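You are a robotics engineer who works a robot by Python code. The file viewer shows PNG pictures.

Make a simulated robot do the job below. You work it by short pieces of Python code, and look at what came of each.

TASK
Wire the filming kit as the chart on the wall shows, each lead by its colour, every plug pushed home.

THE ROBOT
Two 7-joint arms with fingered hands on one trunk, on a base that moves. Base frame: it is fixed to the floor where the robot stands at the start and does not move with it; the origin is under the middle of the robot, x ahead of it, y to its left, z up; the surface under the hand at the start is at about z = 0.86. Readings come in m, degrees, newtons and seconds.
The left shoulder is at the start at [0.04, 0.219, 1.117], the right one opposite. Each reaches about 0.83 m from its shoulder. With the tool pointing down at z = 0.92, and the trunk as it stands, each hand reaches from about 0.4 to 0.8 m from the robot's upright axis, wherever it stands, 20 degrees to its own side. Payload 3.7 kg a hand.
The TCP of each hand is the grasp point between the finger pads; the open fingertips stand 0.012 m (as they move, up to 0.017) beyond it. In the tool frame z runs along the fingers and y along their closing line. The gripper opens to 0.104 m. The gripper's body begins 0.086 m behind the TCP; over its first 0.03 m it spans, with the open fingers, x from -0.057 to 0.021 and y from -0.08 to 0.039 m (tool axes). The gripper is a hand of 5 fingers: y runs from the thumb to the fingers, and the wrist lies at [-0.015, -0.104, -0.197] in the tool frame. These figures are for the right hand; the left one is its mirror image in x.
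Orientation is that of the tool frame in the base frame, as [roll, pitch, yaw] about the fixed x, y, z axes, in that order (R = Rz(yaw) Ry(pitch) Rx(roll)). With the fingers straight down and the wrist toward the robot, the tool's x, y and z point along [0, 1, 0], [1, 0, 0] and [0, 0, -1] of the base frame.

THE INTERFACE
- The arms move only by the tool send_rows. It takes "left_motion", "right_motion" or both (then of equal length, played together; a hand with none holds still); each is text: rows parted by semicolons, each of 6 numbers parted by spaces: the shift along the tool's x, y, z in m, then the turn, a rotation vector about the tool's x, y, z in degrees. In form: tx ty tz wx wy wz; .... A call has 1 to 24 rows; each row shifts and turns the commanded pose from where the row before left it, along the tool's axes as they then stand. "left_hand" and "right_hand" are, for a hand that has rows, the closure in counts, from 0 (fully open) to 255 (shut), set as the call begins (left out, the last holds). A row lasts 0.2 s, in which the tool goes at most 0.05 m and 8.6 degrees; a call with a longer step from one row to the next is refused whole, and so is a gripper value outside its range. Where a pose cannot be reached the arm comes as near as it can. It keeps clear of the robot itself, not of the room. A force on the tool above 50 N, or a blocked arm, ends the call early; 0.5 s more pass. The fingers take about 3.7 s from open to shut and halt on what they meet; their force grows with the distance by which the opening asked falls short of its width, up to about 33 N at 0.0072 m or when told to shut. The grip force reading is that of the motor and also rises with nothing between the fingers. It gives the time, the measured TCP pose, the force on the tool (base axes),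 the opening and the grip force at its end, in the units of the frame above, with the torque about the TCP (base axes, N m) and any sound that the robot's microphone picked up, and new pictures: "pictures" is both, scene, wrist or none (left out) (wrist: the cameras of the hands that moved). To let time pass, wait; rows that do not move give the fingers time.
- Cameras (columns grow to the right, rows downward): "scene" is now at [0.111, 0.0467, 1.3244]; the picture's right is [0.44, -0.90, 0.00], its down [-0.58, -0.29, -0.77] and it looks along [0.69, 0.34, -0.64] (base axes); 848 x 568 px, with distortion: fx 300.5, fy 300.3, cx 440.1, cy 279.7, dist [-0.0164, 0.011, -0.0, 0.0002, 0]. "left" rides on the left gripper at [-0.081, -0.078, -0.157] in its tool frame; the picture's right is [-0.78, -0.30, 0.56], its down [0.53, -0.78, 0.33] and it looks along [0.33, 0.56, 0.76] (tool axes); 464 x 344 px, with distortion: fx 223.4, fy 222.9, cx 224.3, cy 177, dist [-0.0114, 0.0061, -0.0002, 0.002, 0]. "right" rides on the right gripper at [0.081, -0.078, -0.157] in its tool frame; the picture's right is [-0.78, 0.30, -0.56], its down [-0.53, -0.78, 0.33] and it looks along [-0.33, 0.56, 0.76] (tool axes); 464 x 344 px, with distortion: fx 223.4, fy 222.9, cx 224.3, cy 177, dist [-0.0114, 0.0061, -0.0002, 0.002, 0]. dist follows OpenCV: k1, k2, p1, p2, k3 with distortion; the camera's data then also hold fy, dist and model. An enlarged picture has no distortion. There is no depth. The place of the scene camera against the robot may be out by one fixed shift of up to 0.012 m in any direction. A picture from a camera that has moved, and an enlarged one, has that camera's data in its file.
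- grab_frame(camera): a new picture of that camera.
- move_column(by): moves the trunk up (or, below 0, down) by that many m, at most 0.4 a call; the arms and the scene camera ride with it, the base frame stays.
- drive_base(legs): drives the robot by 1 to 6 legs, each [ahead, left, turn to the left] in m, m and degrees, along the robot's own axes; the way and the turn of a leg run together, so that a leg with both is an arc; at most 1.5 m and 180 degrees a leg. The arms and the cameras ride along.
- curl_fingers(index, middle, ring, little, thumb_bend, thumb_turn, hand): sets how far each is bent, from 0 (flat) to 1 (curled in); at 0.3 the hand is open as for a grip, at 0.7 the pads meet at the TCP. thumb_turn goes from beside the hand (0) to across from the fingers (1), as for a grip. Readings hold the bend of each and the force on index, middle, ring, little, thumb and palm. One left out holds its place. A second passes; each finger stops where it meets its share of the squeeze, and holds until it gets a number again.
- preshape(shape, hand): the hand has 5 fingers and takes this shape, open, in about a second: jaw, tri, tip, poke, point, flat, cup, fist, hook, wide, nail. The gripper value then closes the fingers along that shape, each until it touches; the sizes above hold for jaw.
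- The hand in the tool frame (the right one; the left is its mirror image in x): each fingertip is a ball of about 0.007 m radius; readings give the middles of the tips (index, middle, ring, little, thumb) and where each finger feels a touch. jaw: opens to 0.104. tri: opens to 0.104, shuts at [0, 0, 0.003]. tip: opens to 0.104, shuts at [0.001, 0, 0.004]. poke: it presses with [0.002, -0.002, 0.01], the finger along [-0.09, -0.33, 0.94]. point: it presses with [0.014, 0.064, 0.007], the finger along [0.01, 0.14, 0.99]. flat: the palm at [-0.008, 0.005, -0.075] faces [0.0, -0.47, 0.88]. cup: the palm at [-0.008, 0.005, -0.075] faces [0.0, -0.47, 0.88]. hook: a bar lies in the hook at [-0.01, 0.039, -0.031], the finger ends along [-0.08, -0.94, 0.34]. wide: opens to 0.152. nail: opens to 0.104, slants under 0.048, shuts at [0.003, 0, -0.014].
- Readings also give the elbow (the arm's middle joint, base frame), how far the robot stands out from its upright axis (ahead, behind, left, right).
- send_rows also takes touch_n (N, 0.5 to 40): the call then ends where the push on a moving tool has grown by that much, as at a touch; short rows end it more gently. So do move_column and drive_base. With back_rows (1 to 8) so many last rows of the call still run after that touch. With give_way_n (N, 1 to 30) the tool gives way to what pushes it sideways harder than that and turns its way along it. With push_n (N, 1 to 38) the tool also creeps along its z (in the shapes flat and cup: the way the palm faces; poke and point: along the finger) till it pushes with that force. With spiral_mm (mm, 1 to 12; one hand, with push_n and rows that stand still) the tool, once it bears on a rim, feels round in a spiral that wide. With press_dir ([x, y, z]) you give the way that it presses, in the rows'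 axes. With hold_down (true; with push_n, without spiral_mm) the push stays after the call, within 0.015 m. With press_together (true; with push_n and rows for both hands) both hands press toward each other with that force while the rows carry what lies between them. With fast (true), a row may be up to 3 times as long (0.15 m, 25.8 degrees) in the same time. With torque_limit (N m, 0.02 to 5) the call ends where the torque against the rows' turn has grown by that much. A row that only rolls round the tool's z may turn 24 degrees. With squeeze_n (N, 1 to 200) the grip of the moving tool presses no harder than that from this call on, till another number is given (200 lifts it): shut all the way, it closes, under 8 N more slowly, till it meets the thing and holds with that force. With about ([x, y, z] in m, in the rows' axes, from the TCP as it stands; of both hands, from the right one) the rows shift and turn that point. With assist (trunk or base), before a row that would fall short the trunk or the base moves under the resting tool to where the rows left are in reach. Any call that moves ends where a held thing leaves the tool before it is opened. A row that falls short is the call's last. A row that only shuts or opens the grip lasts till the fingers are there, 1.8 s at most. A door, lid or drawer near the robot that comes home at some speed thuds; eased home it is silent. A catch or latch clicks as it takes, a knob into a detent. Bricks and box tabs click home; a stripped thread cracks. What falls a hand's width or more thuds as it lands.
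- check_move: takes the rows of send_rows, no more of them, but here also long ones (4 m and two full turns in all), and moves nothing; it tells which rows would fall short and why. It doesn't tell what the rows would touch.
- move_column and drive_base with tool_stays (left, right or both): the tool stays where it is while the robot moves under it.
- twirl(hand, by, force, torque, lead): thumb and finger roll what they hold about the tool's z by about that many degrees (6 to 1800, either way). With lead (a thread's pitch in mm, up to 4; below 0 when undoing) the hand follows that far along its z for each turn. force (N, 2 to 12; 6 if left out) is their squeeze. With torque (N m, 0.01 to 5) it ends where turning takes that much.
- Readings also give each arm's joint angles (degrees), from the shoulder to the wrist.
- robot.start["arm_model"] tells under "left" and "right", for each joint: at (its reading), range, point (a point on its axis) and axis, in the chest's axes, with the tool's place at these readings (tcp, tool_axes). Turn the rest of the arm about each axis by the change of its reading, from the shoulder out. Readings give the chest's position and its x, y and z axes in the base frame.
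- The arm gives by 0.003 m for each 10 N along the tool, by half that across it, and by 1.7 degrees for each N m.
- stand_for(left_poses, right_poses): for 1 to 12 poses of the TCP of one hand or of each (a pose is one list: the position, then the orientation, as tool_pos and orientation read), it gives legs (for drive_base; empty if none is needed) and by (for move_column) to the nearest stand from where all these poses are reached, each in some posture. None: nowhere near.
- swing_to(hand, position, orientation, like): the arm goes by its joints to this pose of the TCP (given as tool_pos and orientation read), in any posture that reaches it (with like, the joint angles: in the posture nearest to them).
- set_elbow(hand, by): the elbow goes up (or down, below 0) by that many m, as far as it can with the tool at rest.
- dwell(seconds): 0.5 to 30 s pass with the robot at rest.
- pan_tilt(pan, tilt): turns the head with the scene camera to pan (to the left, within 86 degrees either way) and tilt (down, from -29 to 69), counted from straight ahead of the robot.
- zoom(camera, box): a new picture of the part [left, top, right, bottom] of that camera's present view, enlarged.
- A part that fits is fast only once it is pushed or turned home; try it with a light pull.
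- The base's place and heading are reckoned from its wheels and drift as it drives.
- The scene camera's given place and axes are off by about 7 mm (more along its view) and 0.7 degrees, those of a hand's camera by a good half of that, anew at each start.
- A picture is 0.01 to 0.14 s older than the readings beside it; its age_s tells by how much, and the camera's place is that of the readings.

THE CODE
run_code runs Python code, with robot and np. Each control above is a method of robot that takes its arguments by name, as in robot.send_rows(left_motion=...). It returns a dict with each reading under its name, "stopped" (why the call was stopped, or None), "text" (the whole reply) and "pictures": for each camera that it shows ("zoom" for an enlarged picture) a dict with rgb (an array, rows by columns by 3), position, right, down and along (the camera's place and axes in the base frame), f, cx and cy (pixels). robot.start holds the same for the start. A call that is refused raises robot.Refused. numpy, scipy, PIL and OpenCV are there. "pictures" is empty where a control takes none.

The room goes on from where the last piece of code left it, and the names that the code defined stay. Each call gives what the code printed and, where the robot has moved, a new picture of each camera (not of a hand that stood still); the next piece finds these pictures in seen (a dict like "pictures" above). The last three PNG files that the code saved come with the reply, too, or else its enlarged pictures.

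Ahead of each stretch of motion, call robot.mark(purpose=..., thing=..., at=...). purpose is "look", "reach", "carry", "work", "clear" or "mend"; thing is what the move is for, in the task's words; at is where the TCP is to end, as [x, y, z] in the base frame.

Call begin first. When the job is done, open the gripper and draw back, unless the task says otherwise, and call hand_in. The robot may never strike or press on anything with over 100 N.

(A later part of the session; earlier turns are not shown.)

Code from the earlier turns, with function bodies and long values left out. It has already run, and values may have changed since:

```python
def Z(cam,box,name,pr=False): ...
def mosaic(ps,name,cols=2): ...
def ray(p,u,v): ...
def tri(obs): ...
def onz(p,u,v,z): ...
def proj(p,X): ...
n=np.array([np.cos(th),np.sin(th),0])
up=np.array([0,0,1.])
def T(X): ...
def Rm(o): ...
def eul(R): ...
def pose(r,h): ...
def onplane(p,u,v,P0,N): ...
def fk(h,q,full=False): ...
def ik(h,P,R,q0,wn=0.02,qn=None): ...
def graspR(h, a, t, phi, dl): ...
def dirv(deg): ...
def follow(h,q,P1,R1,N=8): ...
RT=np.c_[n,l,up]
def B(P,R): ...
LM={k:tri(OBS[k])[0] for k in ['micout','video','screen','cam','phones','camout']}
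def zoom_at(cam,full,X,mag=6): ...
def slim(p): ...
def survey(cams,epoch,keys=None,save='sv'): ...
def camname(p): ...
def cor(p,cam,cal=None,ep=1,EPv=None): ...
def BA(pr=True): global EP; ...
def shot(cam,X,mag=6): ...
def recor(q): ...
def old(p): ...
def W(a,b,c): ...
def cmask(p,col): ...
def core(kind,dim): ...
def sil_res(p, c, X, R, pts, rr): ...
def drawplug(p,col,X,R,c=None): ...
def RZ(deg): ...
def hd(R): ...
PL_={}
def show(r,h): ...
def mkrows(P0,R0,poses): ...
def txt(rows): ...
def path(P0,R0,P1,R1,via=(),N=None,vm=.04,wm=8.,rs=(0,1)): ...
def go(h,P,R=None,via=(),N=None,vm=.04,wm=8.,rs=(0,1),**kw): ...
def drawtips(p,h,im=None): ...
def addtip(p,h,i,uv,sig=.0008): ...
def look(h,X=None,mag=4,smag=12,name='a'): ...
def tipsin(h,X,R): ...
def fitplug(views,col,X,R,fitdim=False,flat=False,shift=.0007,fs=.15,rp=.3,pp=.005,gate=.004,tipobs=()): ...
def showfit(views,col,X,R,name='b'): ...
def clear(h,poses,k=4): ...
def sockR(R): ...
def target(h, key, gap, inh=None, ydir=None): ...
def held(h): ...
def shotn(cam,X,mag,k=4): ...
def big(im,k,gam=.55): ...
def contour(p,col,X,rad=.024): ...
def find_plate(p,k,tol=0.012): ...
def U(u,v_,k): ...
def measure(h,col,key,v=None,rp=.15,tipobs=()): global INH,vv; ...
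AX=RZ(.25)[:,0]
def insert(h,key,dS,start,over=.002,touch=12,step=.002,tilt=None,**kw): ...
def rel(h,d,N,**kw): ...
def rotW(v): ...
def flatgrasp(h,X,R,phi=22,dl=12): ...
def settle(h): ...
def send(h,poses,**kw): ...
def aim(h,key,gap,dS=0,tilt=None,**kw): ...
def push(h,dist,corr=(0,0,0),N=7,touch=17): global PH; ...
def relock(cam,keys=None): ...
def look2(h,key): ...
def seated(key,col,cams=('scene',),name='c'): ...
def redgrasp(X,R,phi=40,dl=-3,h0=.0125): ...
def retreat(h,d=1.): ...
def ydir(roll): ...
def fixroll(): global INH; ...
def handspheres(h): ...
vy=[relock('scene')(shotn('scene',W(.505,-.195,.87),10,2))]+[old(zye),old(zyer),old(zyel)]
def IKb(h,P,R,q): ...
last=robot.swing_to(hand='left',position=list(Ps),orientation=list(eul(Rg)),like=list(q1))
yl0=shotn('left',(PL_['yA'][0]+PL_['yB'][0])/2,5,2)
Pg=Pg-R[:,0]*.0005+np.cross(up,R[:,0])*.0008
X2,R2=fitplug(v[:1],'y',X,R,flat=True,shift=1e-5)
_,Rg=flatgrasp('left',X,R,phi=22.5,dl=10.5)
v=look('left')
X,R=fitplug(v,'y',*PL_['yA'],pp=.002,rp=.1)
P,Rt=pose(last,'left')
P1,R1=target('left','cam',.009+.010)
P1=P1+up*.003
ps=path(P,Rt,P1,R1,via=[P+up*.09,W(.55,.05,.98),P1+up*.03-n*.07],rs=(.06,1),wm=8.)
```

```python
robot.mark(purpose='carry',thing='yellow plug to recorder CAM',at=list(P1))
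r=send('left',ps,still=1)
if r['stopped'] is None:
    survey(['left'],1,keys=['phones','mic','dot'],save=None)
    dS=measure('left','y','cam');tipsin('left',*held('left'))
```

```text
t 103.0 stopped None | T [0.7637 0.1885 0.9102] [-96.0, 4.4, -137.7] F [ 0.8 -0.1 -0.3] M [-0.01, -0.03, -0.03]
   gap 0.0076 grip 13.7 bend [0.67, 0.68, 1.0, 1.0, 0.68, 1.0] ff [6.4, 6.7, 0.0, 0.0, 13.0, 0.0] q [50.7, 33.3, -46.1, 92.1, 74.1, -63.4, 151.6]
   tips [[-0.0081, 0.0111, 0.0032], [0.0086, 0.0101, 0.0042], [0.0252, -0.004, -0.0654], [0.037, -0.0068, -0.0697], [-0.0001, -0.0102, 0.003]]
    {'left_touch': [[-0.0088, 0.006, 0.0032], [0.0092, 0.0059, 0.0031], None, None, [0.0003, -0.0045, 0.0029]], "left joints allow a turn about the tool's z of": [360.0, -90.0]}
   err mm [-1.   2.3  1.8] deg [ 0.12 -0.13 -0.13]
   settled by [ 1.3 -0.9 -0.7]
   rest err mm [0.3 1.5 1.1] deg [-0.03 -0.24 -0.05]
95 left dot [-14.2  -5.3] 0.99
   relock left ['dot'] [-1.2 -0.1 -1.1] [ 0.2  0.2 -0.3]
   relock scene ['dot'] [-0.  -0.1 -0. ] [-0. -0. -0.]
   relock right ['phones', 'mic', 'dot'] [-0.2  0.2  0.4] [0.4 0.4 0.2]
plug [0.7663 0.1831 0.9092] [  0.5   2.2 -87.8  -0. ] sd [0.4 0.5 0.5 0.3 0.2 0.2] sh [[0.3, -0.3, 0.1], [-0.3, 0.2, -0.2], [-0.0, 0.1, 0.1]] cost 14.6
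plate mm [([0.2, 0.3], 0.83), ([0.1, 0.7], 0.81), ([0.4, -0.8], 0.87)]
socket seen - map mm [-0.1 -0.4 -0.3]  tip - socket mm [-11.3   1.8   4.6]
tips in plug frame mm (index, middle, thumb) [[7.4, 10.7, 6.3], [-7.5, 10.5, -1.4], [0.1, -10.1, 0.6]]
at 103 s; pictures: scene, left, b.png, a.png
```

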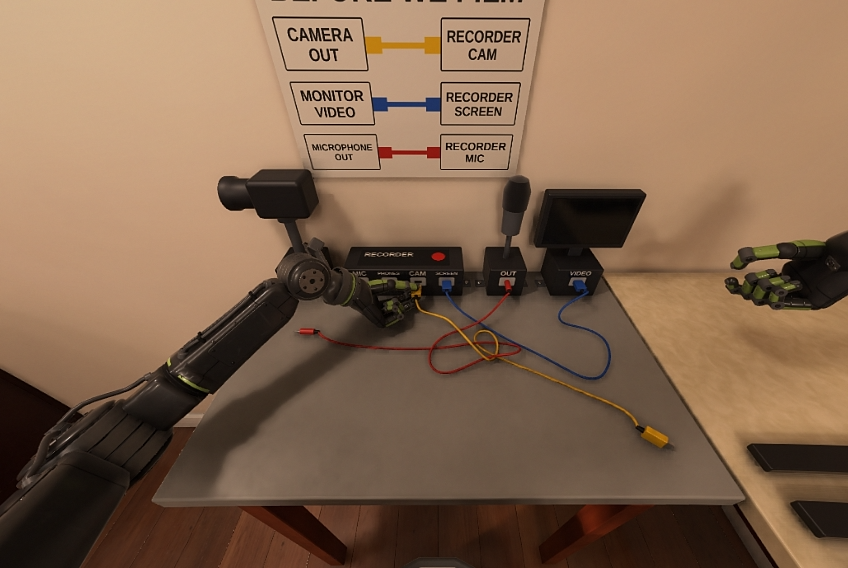

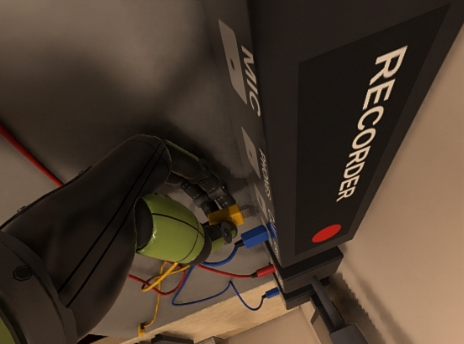

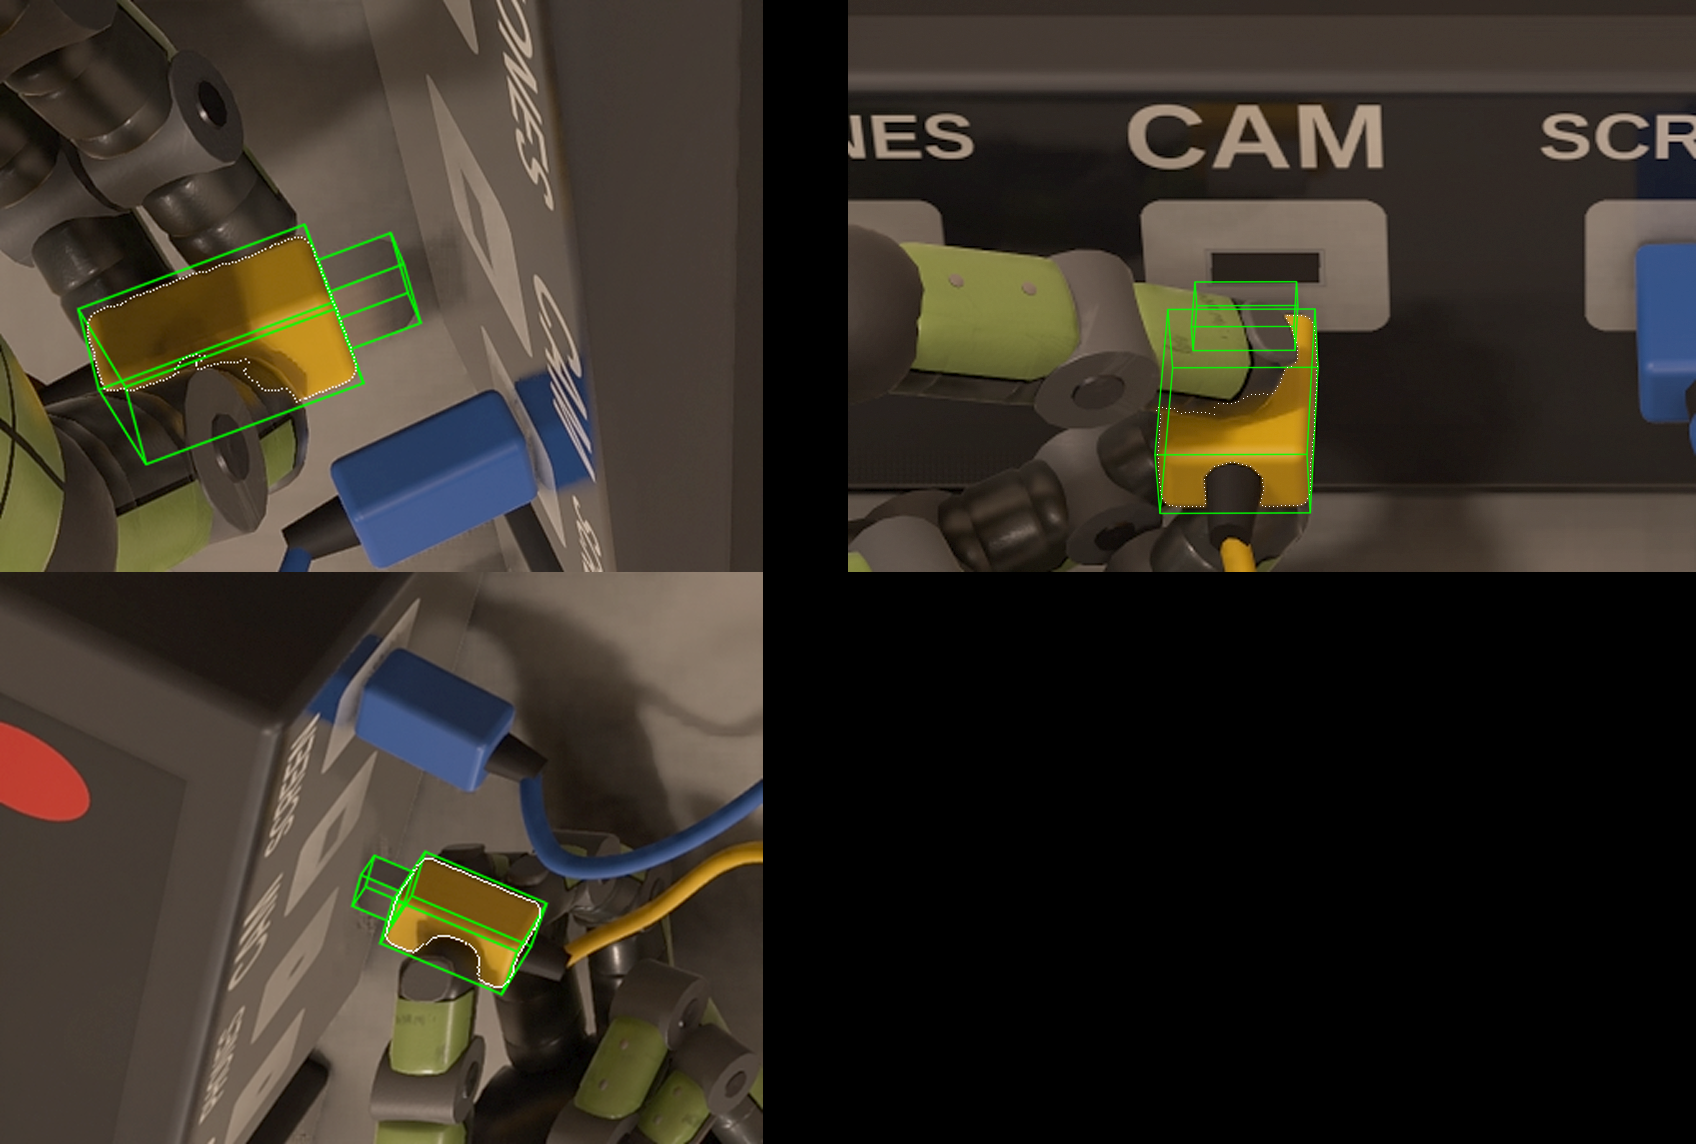

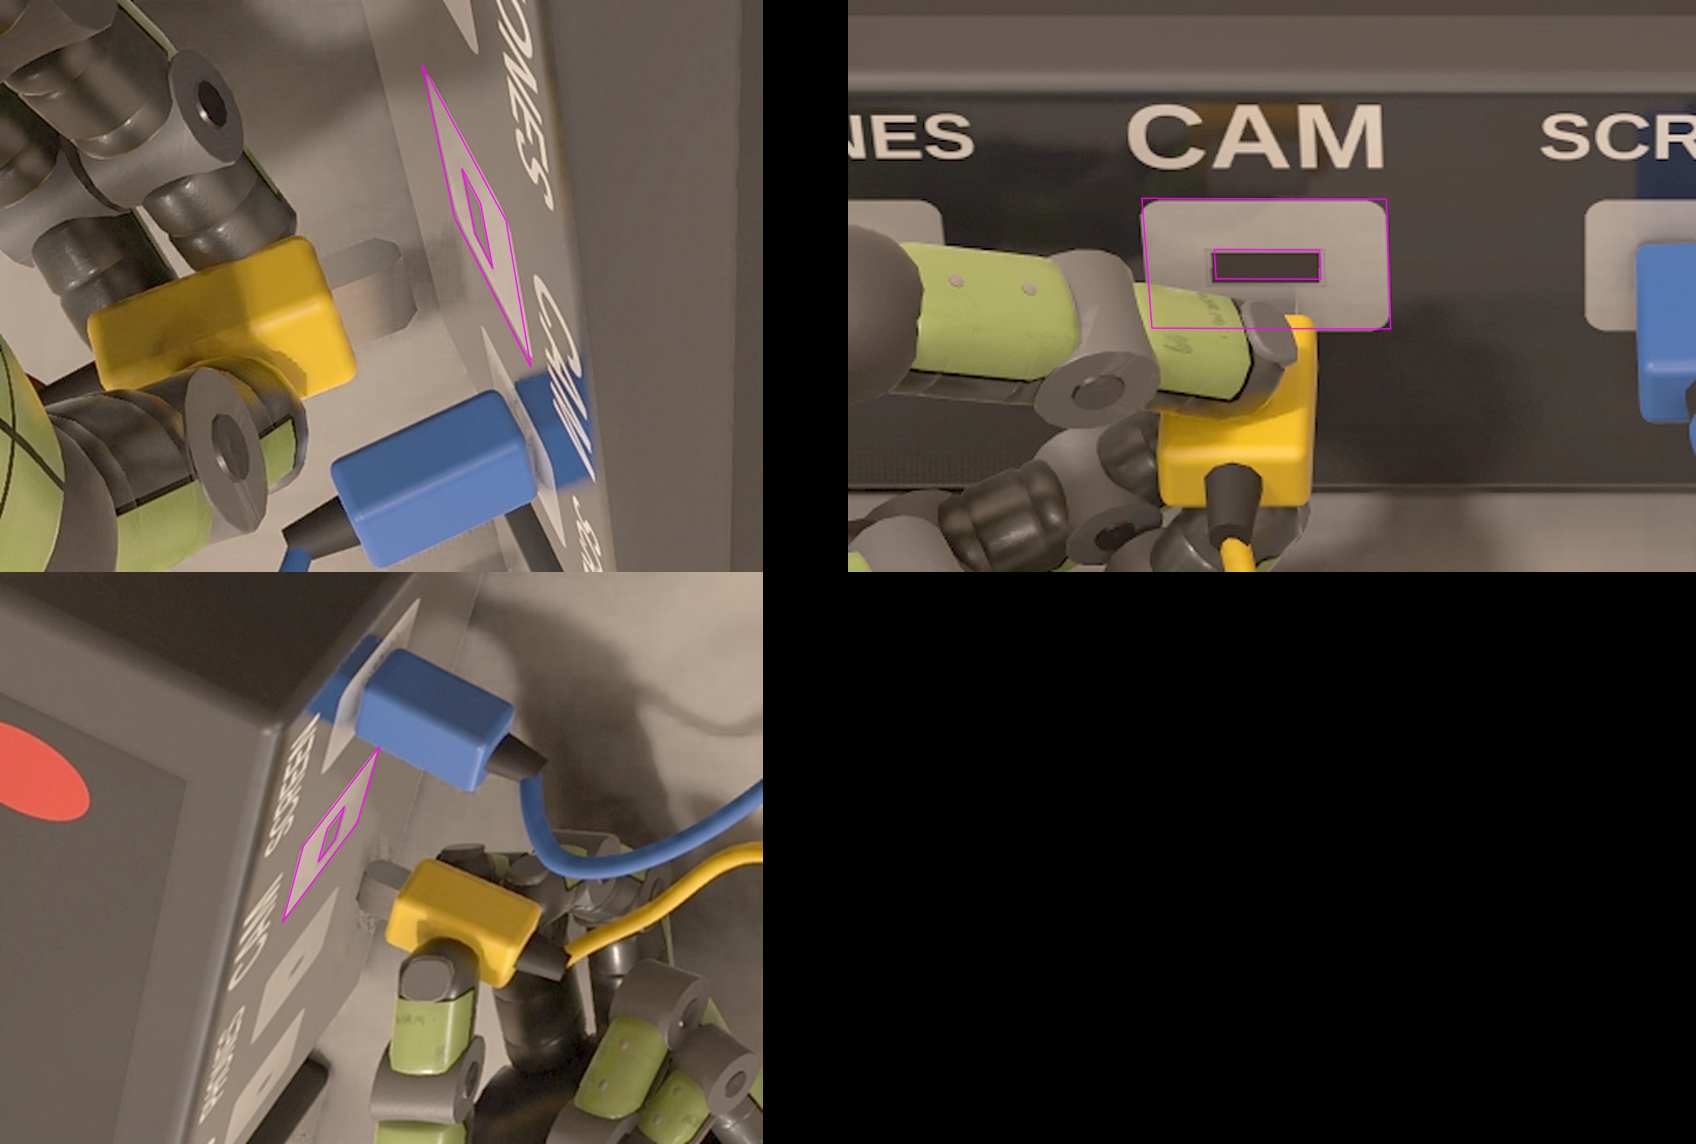

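```python
TIL=[1.8,1.5,0]
robot.mark(purpose='work',thing='yellow plug into recorder CAM',at=list(target('left','cam',0)[0]))
clear('left',[aim('left','cam',0,dS,TIL)])
go('left',*aim('left','cam',.011,dS,TIL),N=3);dS=measure('left','y','cam')
```

```text
clearance [(('pip', 'table'), (0.0035, 0)), (('index', 'rec'), (0.0044, 0)), (('thumb', 'rec'), (0.0081, 0)), (('cam', 'camera'), (0.0112, 0))]
t 104.1 stopped None | T [0.7734 0.1868 0.9061] [-99.1, 1.8, -137.8] F [-0.5  0.4  0.4] M [-0.04, 0.03, 0.0]
   gap 0.0076 grip 13.5 bend [0.67, 0.68, 1.0, 1.0, 0.68, 1.0] ff [6.4, 6.7, 0.1, 0.0, 13.0, 0.0] q [53.8, 31.0, -47.1, 87.3, 75.3, -67.3, 151.7]
   tips [[-0.0081, 0.0111, 0.0032], [0.0086, 0.0101, 0.0042], [0.0252, -0.004, -0.0654], [0.037, -0.0068, -0.0697], [-0.0001, -0.0102, 0.003]]
    {'left_touch': [[-0.0091, 0.0061, 0.0037], [0.0087, 0.0064, 0.0027], None, None, [0.0006, -0.0051, 0.0024]], "left joints allow a turn about the tool's z of": [360.0, -90.0]}
   err mm [-0.9  0.8 -0.4] deg [0.1  0.09 0.23]
   settled by [ 2.  -1.2  0.3]
   rest err mm [ 1.2 -0.3 -0.1] deg [-0.05 -0.07  0.06]
   relock left ['dot'] [-1.4  0.2 -1.8] [ 0.3  0.3 -0.3]
   relock scene ['dot'] [-0.  -0.1 -0. ] [-0.   0.  -0.1]
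   relock right ['phones', 'mic', 'dot'] [-0.4  0.5  0.3] [0.5 0.4 0. ]
plug [0.7765 0.1814 0.9052] [  0.6  -1.6 -87.5   1.9] sd [0.5 0.5 0.5 0.4 0.3 0.2] sh [[0.5, -0.2, 0.0], [-0.3, 0.2, -0.2], [-0.2, 0.0, 0.2]] cost 14.2
plate mm [None, ([0.4, 0.5], 0.74), None]
socket seen - map mm [-0.  0.  0.]  tip - socket mm [-1.1 -0.3 -1.3]
at 104 s; pictures: scene, left, b.png, a.png
```

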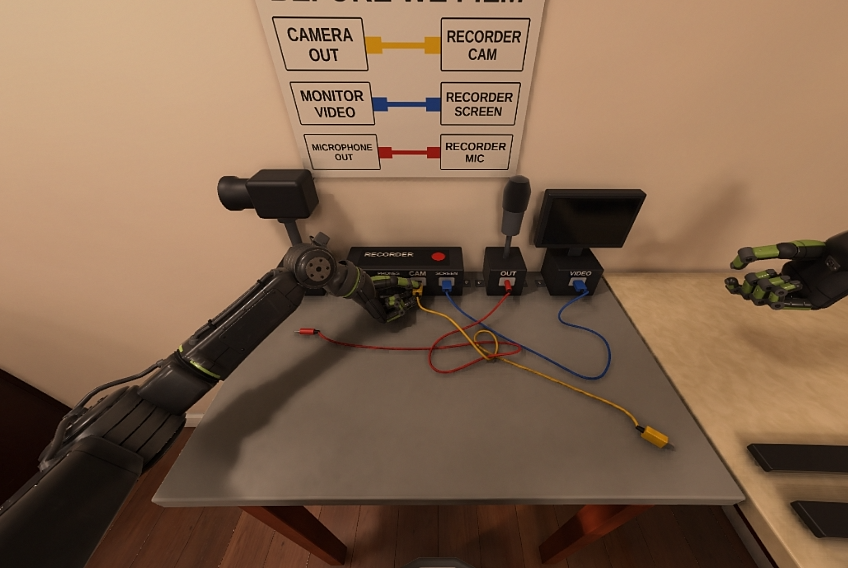

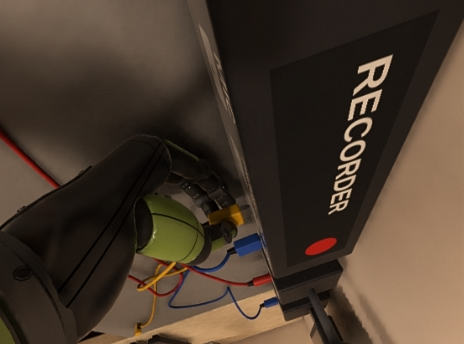

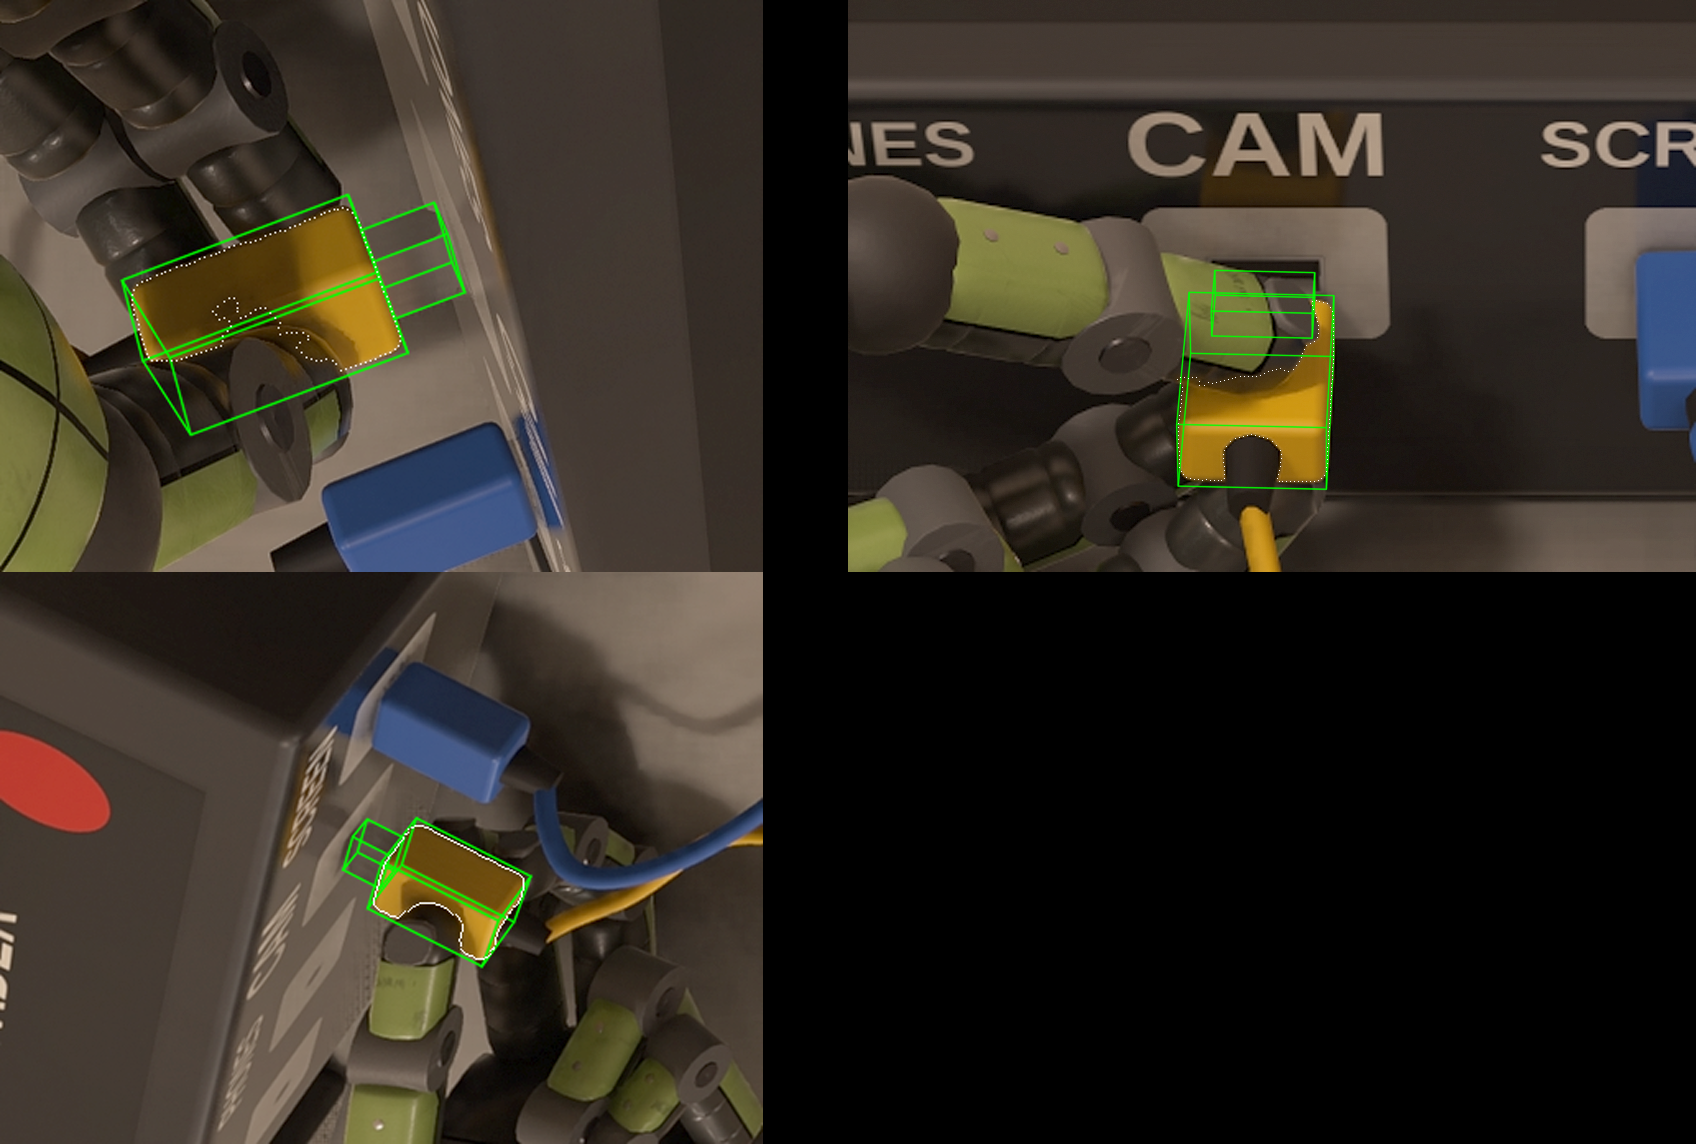

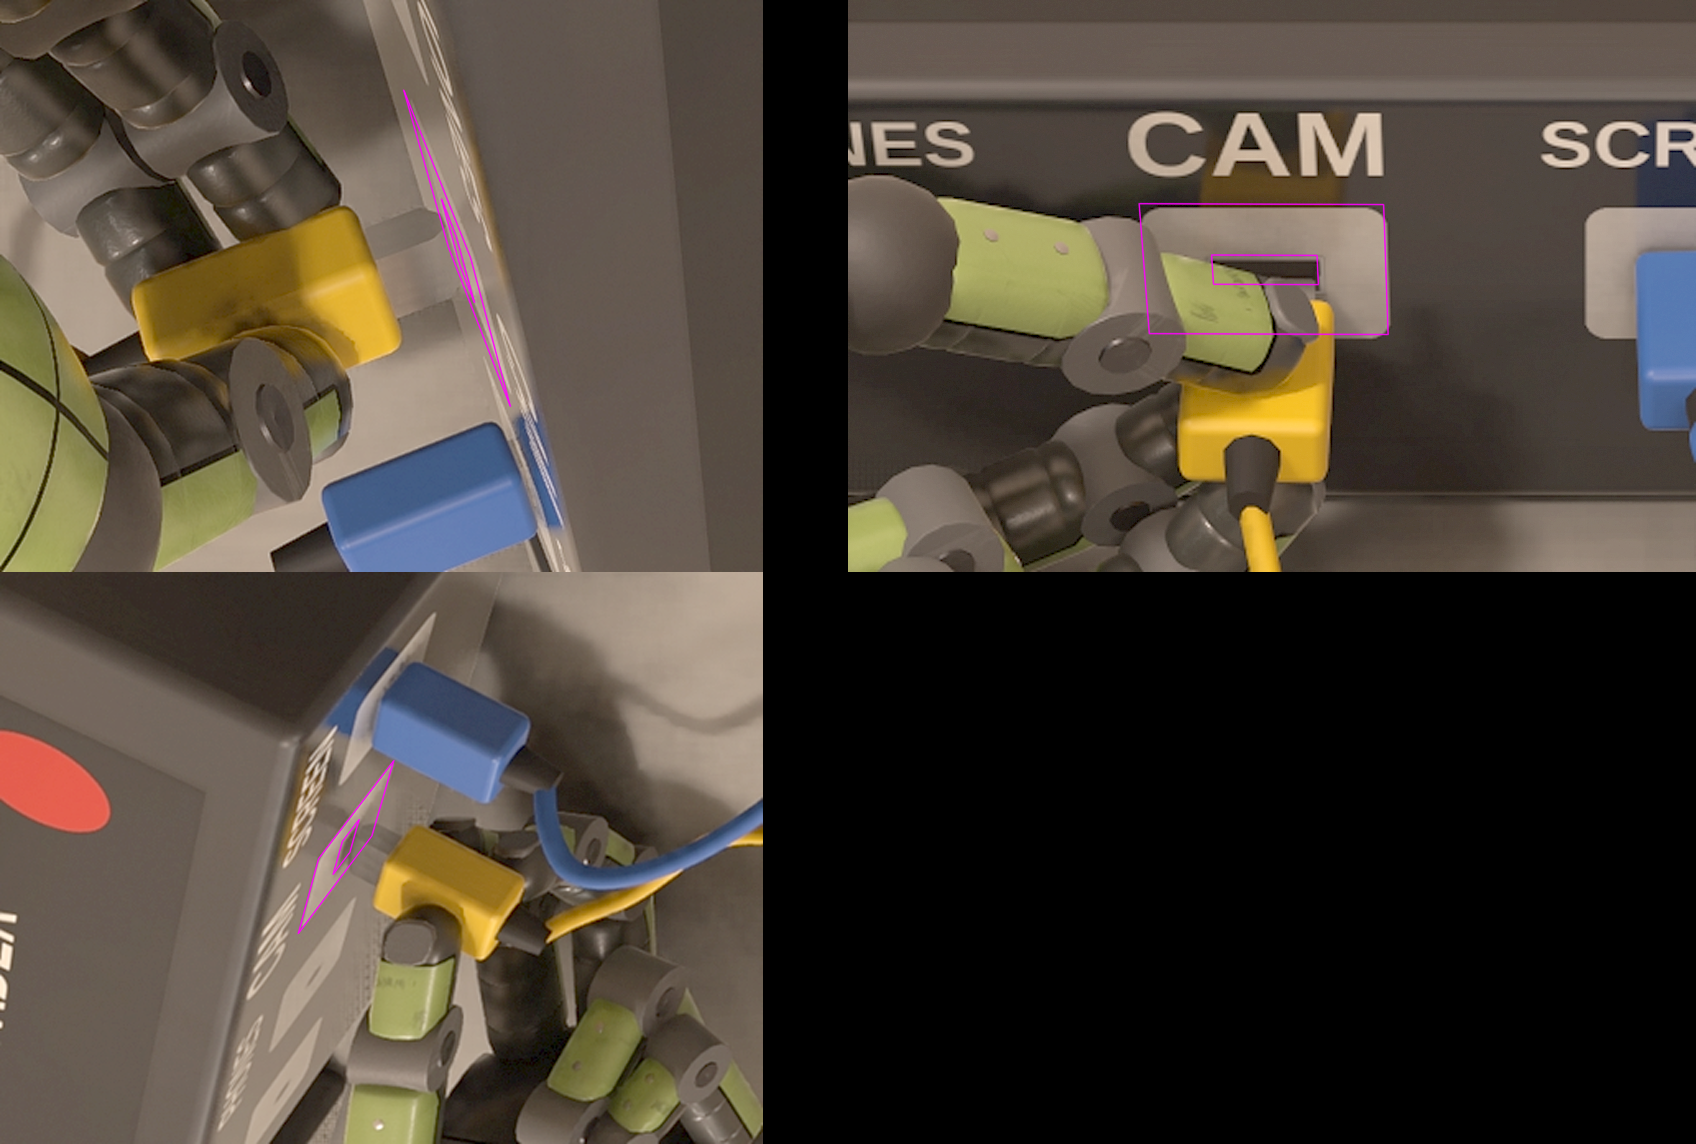

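```python
r=push('left',.0065,(0,.0002,.0009),N=3,touch=9)
dS2=measure('left','y','cam')
X,R=held('left');depth=(X+R[:,0]*.023-LM['cam'])@AX;print(depth)
if depth>.0015:
    P,Rt=pose(last,'left');d=.009-depth+.0075
    send('left',[(P,Rt)]+[(P+(AX*d+up*.0005)*s,Rt) for s in(.15,.4,.65,.85,1)],hand=255,squeeze_n=22,touch_n=19)
    dS2=measure('left','y','cam');seated('cam','y',('scene','right'))
```

```text
t 105.0 stopped None | T [0.7786 0.1865 0.9073] [-99.1, 1.7, -138.1] F [-4.4  0.8 -1.7] M [0.01, 0.0, -0.02]
   gap 0.0077 grip 14.2 bend [0.67, 0.68, 1.0, 1.0, 0.68, 1.0] ff [7.1, 7.3, 0.1, 0.1, 12.8, 0.0] q [54.4, 30.4, -47.0, 85.8, 75.8, -67.8, 150.6]
   tips [[-0.0077, 0.0109, 0.004], [0.0086, 0.0101, 0.0042], [0.0252, -0.004, -0.0654], [0.037, -0.0068, -0.0697], [-0.0001, -0.0102, 0.003]]
    {'left_touch': [[-0.0097, 0.0077, 0.0029], [0.0094, 0.0059, 0.0035], None, None, [0.0007, -0.0053, 0.0027]], "left joints allow a turn about the tool's z of": [360.0, -80.0]}
   err mm [-3.4  0.7  0. ] deg [ 0.11  0.25 -0.12]
   settled by [ 1.1 -0.7 -0.3]
   rest err mm [-2.2 -0.  -0.3] deg [ 0.17  0.01 -0.06]
   relock left ['dot'] [-1.5  0.  -1.2] [ 0.2  0.2 -0.3]
   relock scene ['dot'] [ 0. -0.  0.] [ 0. -0. -0.]
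   relock right ['mic', 'dot'] [-0.1  0.  -0.2] [ 0.1  0.1 -0.2]
plug [0.7799 0.1816 0.9064] [ -1.   -2.4 -86.5   2.5] sd [0.4 0.5 0.5 0.4 0.3 0.3] sh [[0.6, -0.5, -0.1], [-0.4, 0.4, -0.1], [-0.2, 0.1, 0.2]] cost 16.4
plate mm [None, ([0.6, 0.4], 0.62), None]
socket seen - map mm [ 0.  0. -0.]  tip - socket mm [ 2.3 -0.7 -0.4]
0.0023124407305224297
t 106.5 stopped None | T [0.784  0.1872 0.9049] [-99.4, 1.2, -138.5] F [-20.    3.6  -3.1] M [-0.1, 0.1, -0.09]
   gap 0.0065 grip 22.0 bend [0.68, 0.67, 1.0, 1.0, 0.68, 1.0] ff [16.9, 11.7, 0.0, 0.0, 22.3, 0.0] q [55.4, 29.1, -47.0, 82.3, 76.8, -68.5, 148.4]
   tips [[-0.0098, 0.0101, 0.0026], [0.0105, 0.011, 0.0037], [0.0252, -0.004, -0.0654], [0.037, -0.0068, -0.0697], [0.0025, -0.0091, 0.002]]
    {'left_touch': [[-0.0102, 0.0072, 0.0049], [0.011, 0.0068, 0.0031], None, None, [0.003, -0.0052, 0.0029]], "left joints allow a turn about the tool's z of": [210.0, -80.0]}
   err mm [-9.9  1.3 -2.6] deg [ 0.02  0.81 -0.45]
   settled by [ 1.3 -0.4 -0.3]
   rest err mm [-8.7  0.9 -2.8] deg [ 0.    0.68 -0.58]
   relock left ['dot'] [-0.9 -0.1 -0.4] [ 0.   0.1 -0.2]
   relock scene ['dot'] [ 0.  -0.1  0. ] [-0. -0. -0.]
   relock right ['dot'] [ 0.5 -0.   0.3] [ 0.2 -0.1 -0.3]
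plug [0.7834 0.1823 0.9046] [ -2.1   2.4 -87.1   1.8] sd [0.5 0.6 0.5 0.4 0.3 0.3] sh [[0.2, -0.2, 0.3], [-0.3, 0.1, -0.1], [0.1, 0.1, -0.1]] cost 17.3
plate mm [None, None, None]
socket seen - map mm [-0.  0. -0.]  tip - socket mm [ 5.8 -0.4 -0.2]
   relock scene ['dot'] [ 0.  -0.1  0. ] [-0. -0. -0.]
   relock right ['dot'] [ 0.5 -0.   0.3] [ 0.2 -0.1 -0.3]
cam gap mm 3.06 [-0.07 -0.01] [-2.   4.  85.8 -1.4]
at 107 s; pictures: scene, left, b.png, a.png, c.png
```

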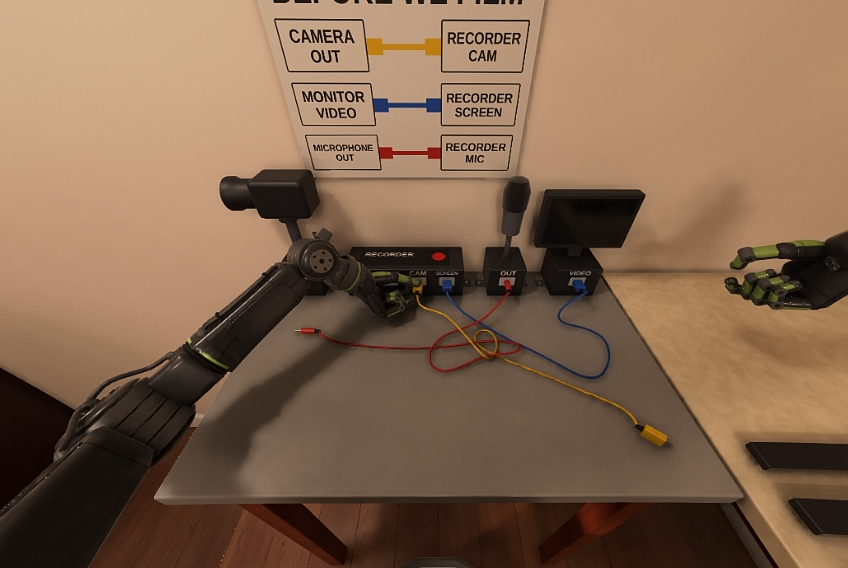

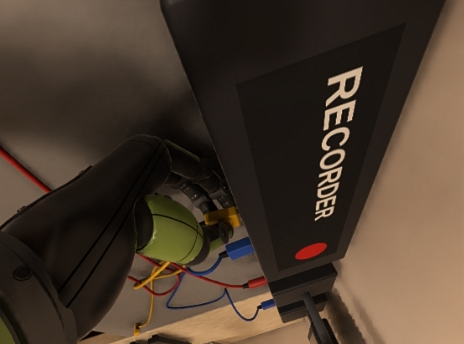

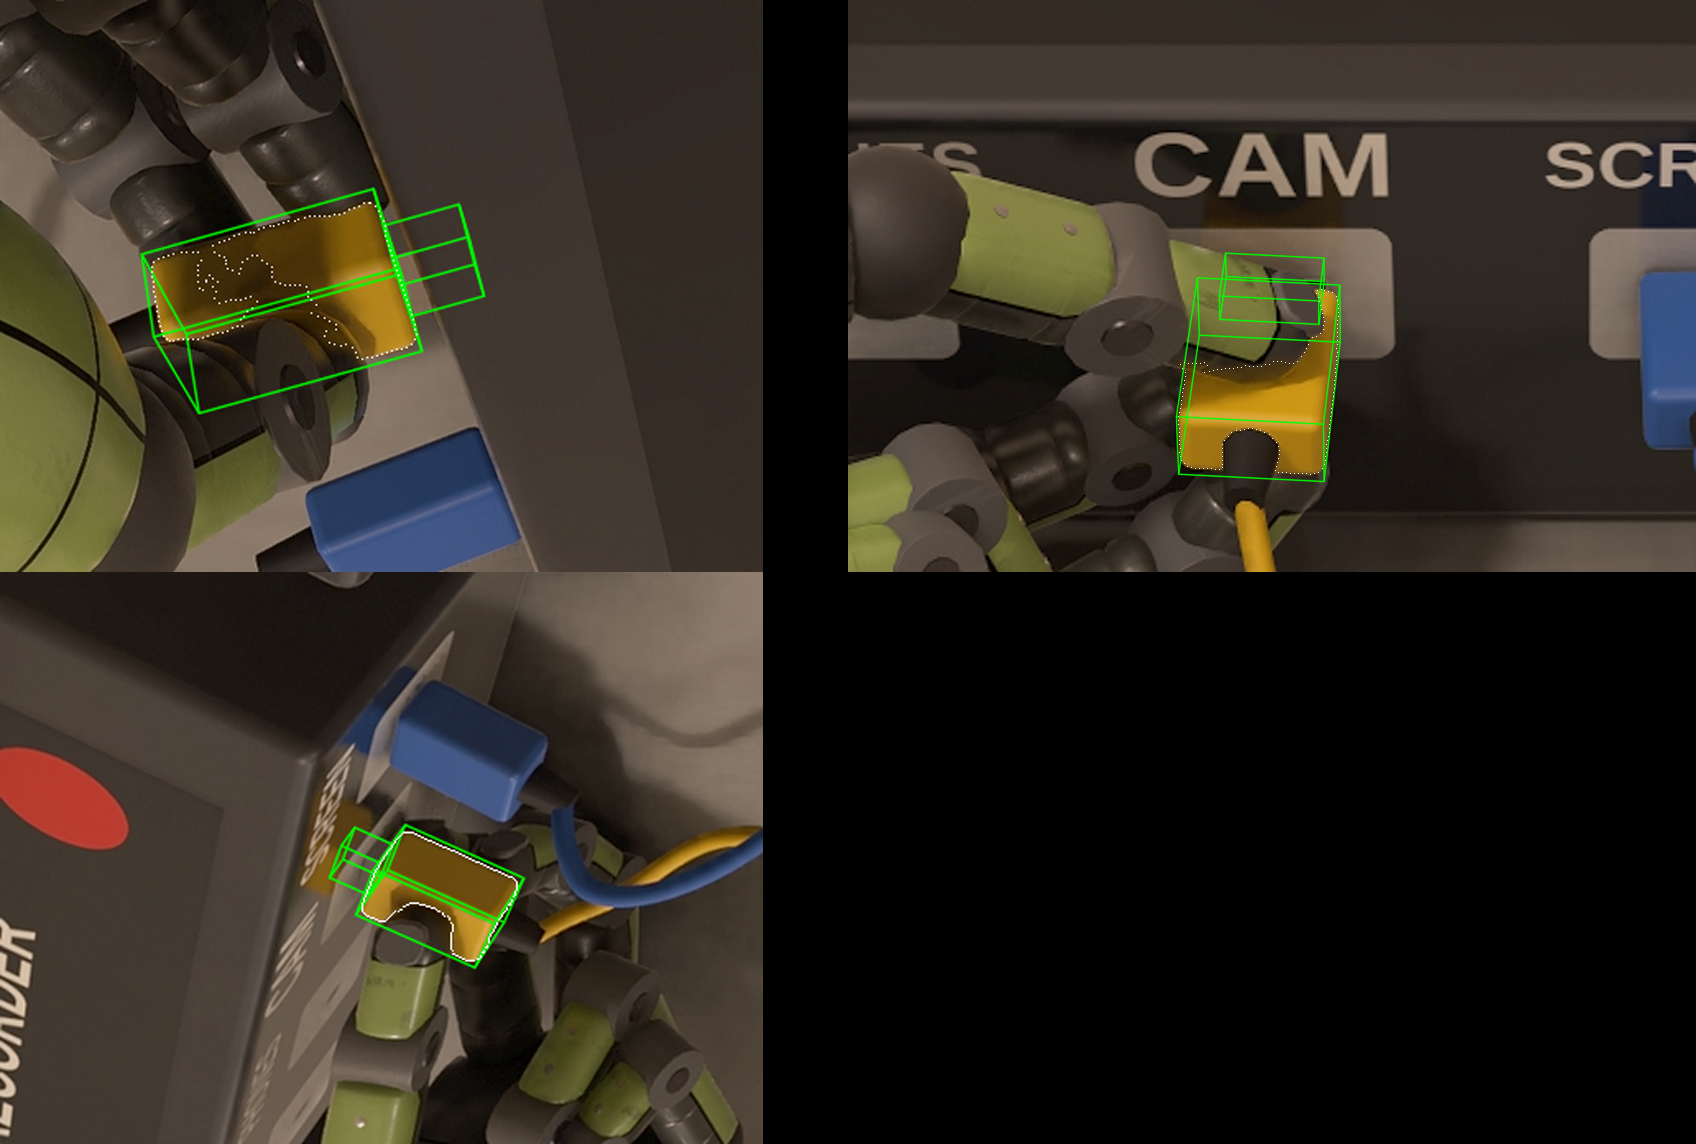

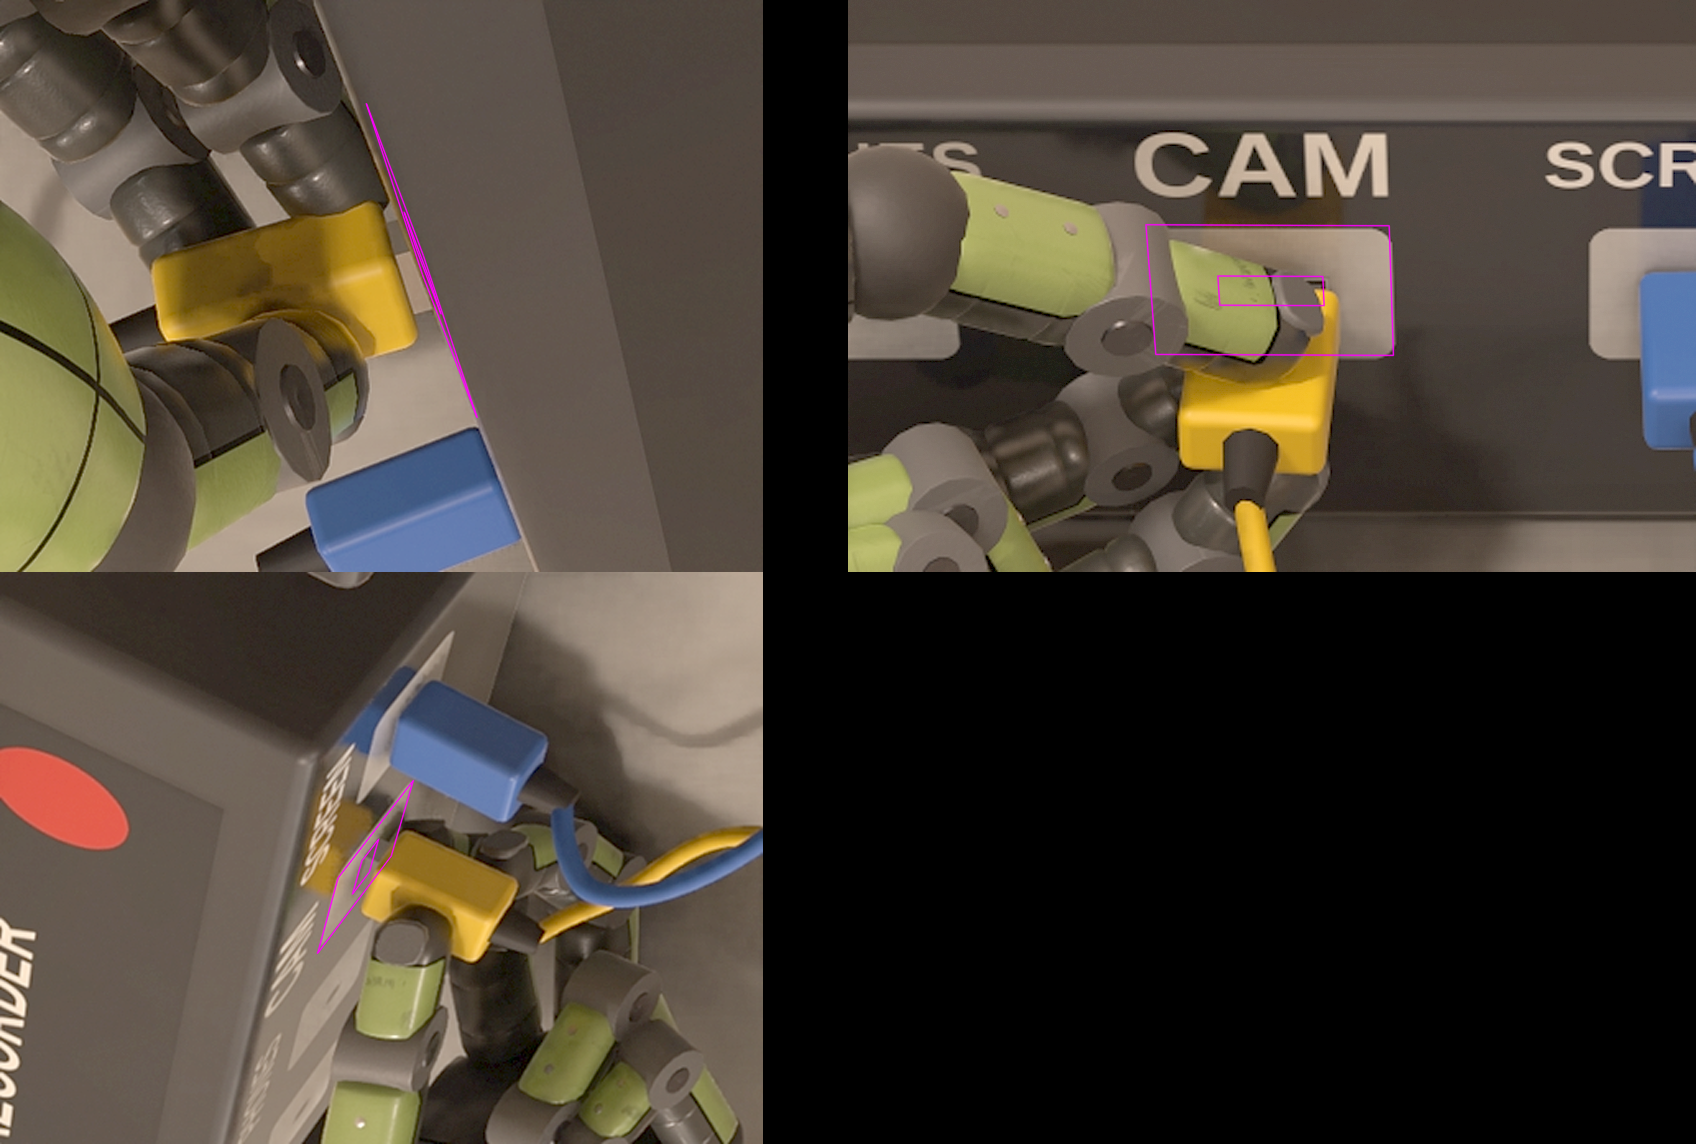

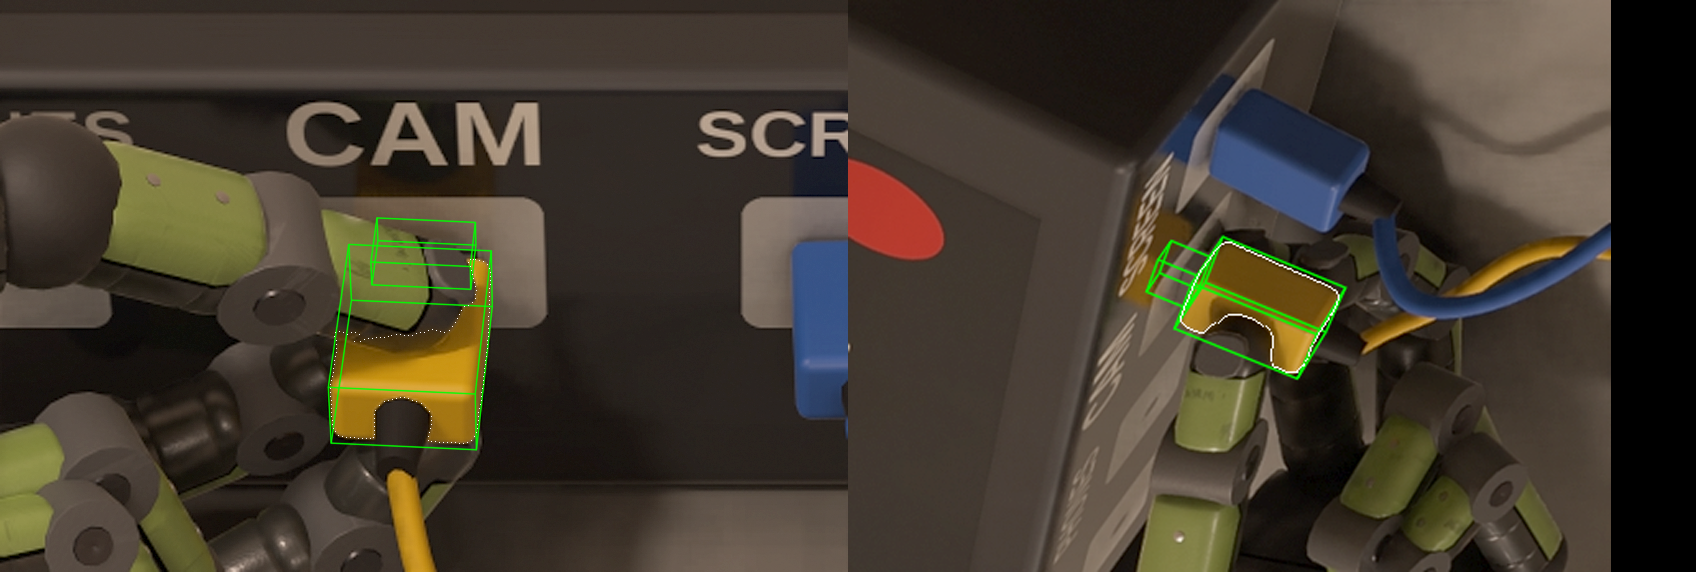

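```python
robot.mark(purpose='mend',thing='yellow plug in recorder CAM, grip farther back',at=list(pose(last,'left')[0]-AX*.005))
rel('left',-AX*.0112-up*.001,3,still=1)
send('left',[],hand=217,still=1)
v=look2('left','cam');X,R=fitplug(v,'y',*held('left'));print(T(X),hd(R));tipsin('left',X,R);showfit(v,'y',X,R)
```

```text
t 107.4 stopped None | T [0.7834 0.1867 0.9054] [-99.1, 1.6, -138.2] F [-2.1  1.4 -1.4] M [-0.08, 0.02, -0.04]
   gap 0.0064 grip 22.3 bend [0.67, 0.67, 1.0, 1.0, 0.68, 1.0] ff [11.5, 10.6, 0.1, 0.0, 20.6, 0.1] q [54.6, 29.9, -46.8, 84.6, 75.8, -67.8, 149.9]
   tips [[-0.0093, 0.0112, 0.0038], [0.0101, 0.0114, 0.0035], [0.0252, -0.004, -0.0654], [0.037, -0.0068, -0.0697], [0.0015, -0.009, 0.0023]]
    {'left_touch': [[-0.0102, 0.0069, 0.0029], [0.0104, 0.0069, 0.0029], None, None, [0.0025, -0.0053, 0.0034]], "left joints allow a turn about the tool's z of": [360.0, -80.0]}
   err mm [ 9.3 -0.1  1.8] deg [-0.1  -0.35  0.42]
   settled by [-0.6  0.4 -0.4]
   rest err mm [8.8 0.3 1.4] deg [-0.07 -0.44  0.55]
t 108.7 stopped None | T [0.7835 0.1865 0.9077] [-99.0, 1.8, -137.8] F [ 0.  -1.3 -0.4] M [0.0, 0.02, 0.02]
   gap 0.0143 grip 0.1 bend [0.64, 0.64, 1.0, 1.0, 0.64, 1.0] ff [0.0, 0.0, 0.0, 0.0, 0.0, 0.0] q [54.6, 29.9, -46.8, 84.8, 75.6, -67.6, 150.1]
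   tips [[-0.0093, 0.0148, 0.0043], [0.0096, 0.014, 0.0044], [0.0249, -0.0049, -0.0642], [0.0369, -0.0079, -0.0675], [0.0016, -0.0151, 0.0028]]
    {'left_mean force': [-0.99, -0.16, -0.62], 'right_mean force': [0.16, 0.0, -0.05], "left joints allow a turn about the tool's z of": [360.0, -80.0]}
   settled by [ 1.2 -0.8 -0.9]
   relock left ['dot'] [-1.5  0.2 -1.4] [ 0.2  0.3 -0.3]
   relock scene ['dot'] [-0.  -0.1 -0. ] [-0.   0.  -0.1]
   relock right ['camout', 'dot'] [ 0.3 -0.6  0.6] [1.2 0.5 0.4]
[0.7833 0.1819 0.9054] [ -0.9   0.5 -87.8   2.1]
tips in plug frame mm (index, middle, thumb) [[10.8, 13.8, 5.7], [-6.3, 13.2, -2.4], [1.6, -15.9, -1.1]]
at 109 s; pictures: scene, left, b.png
```

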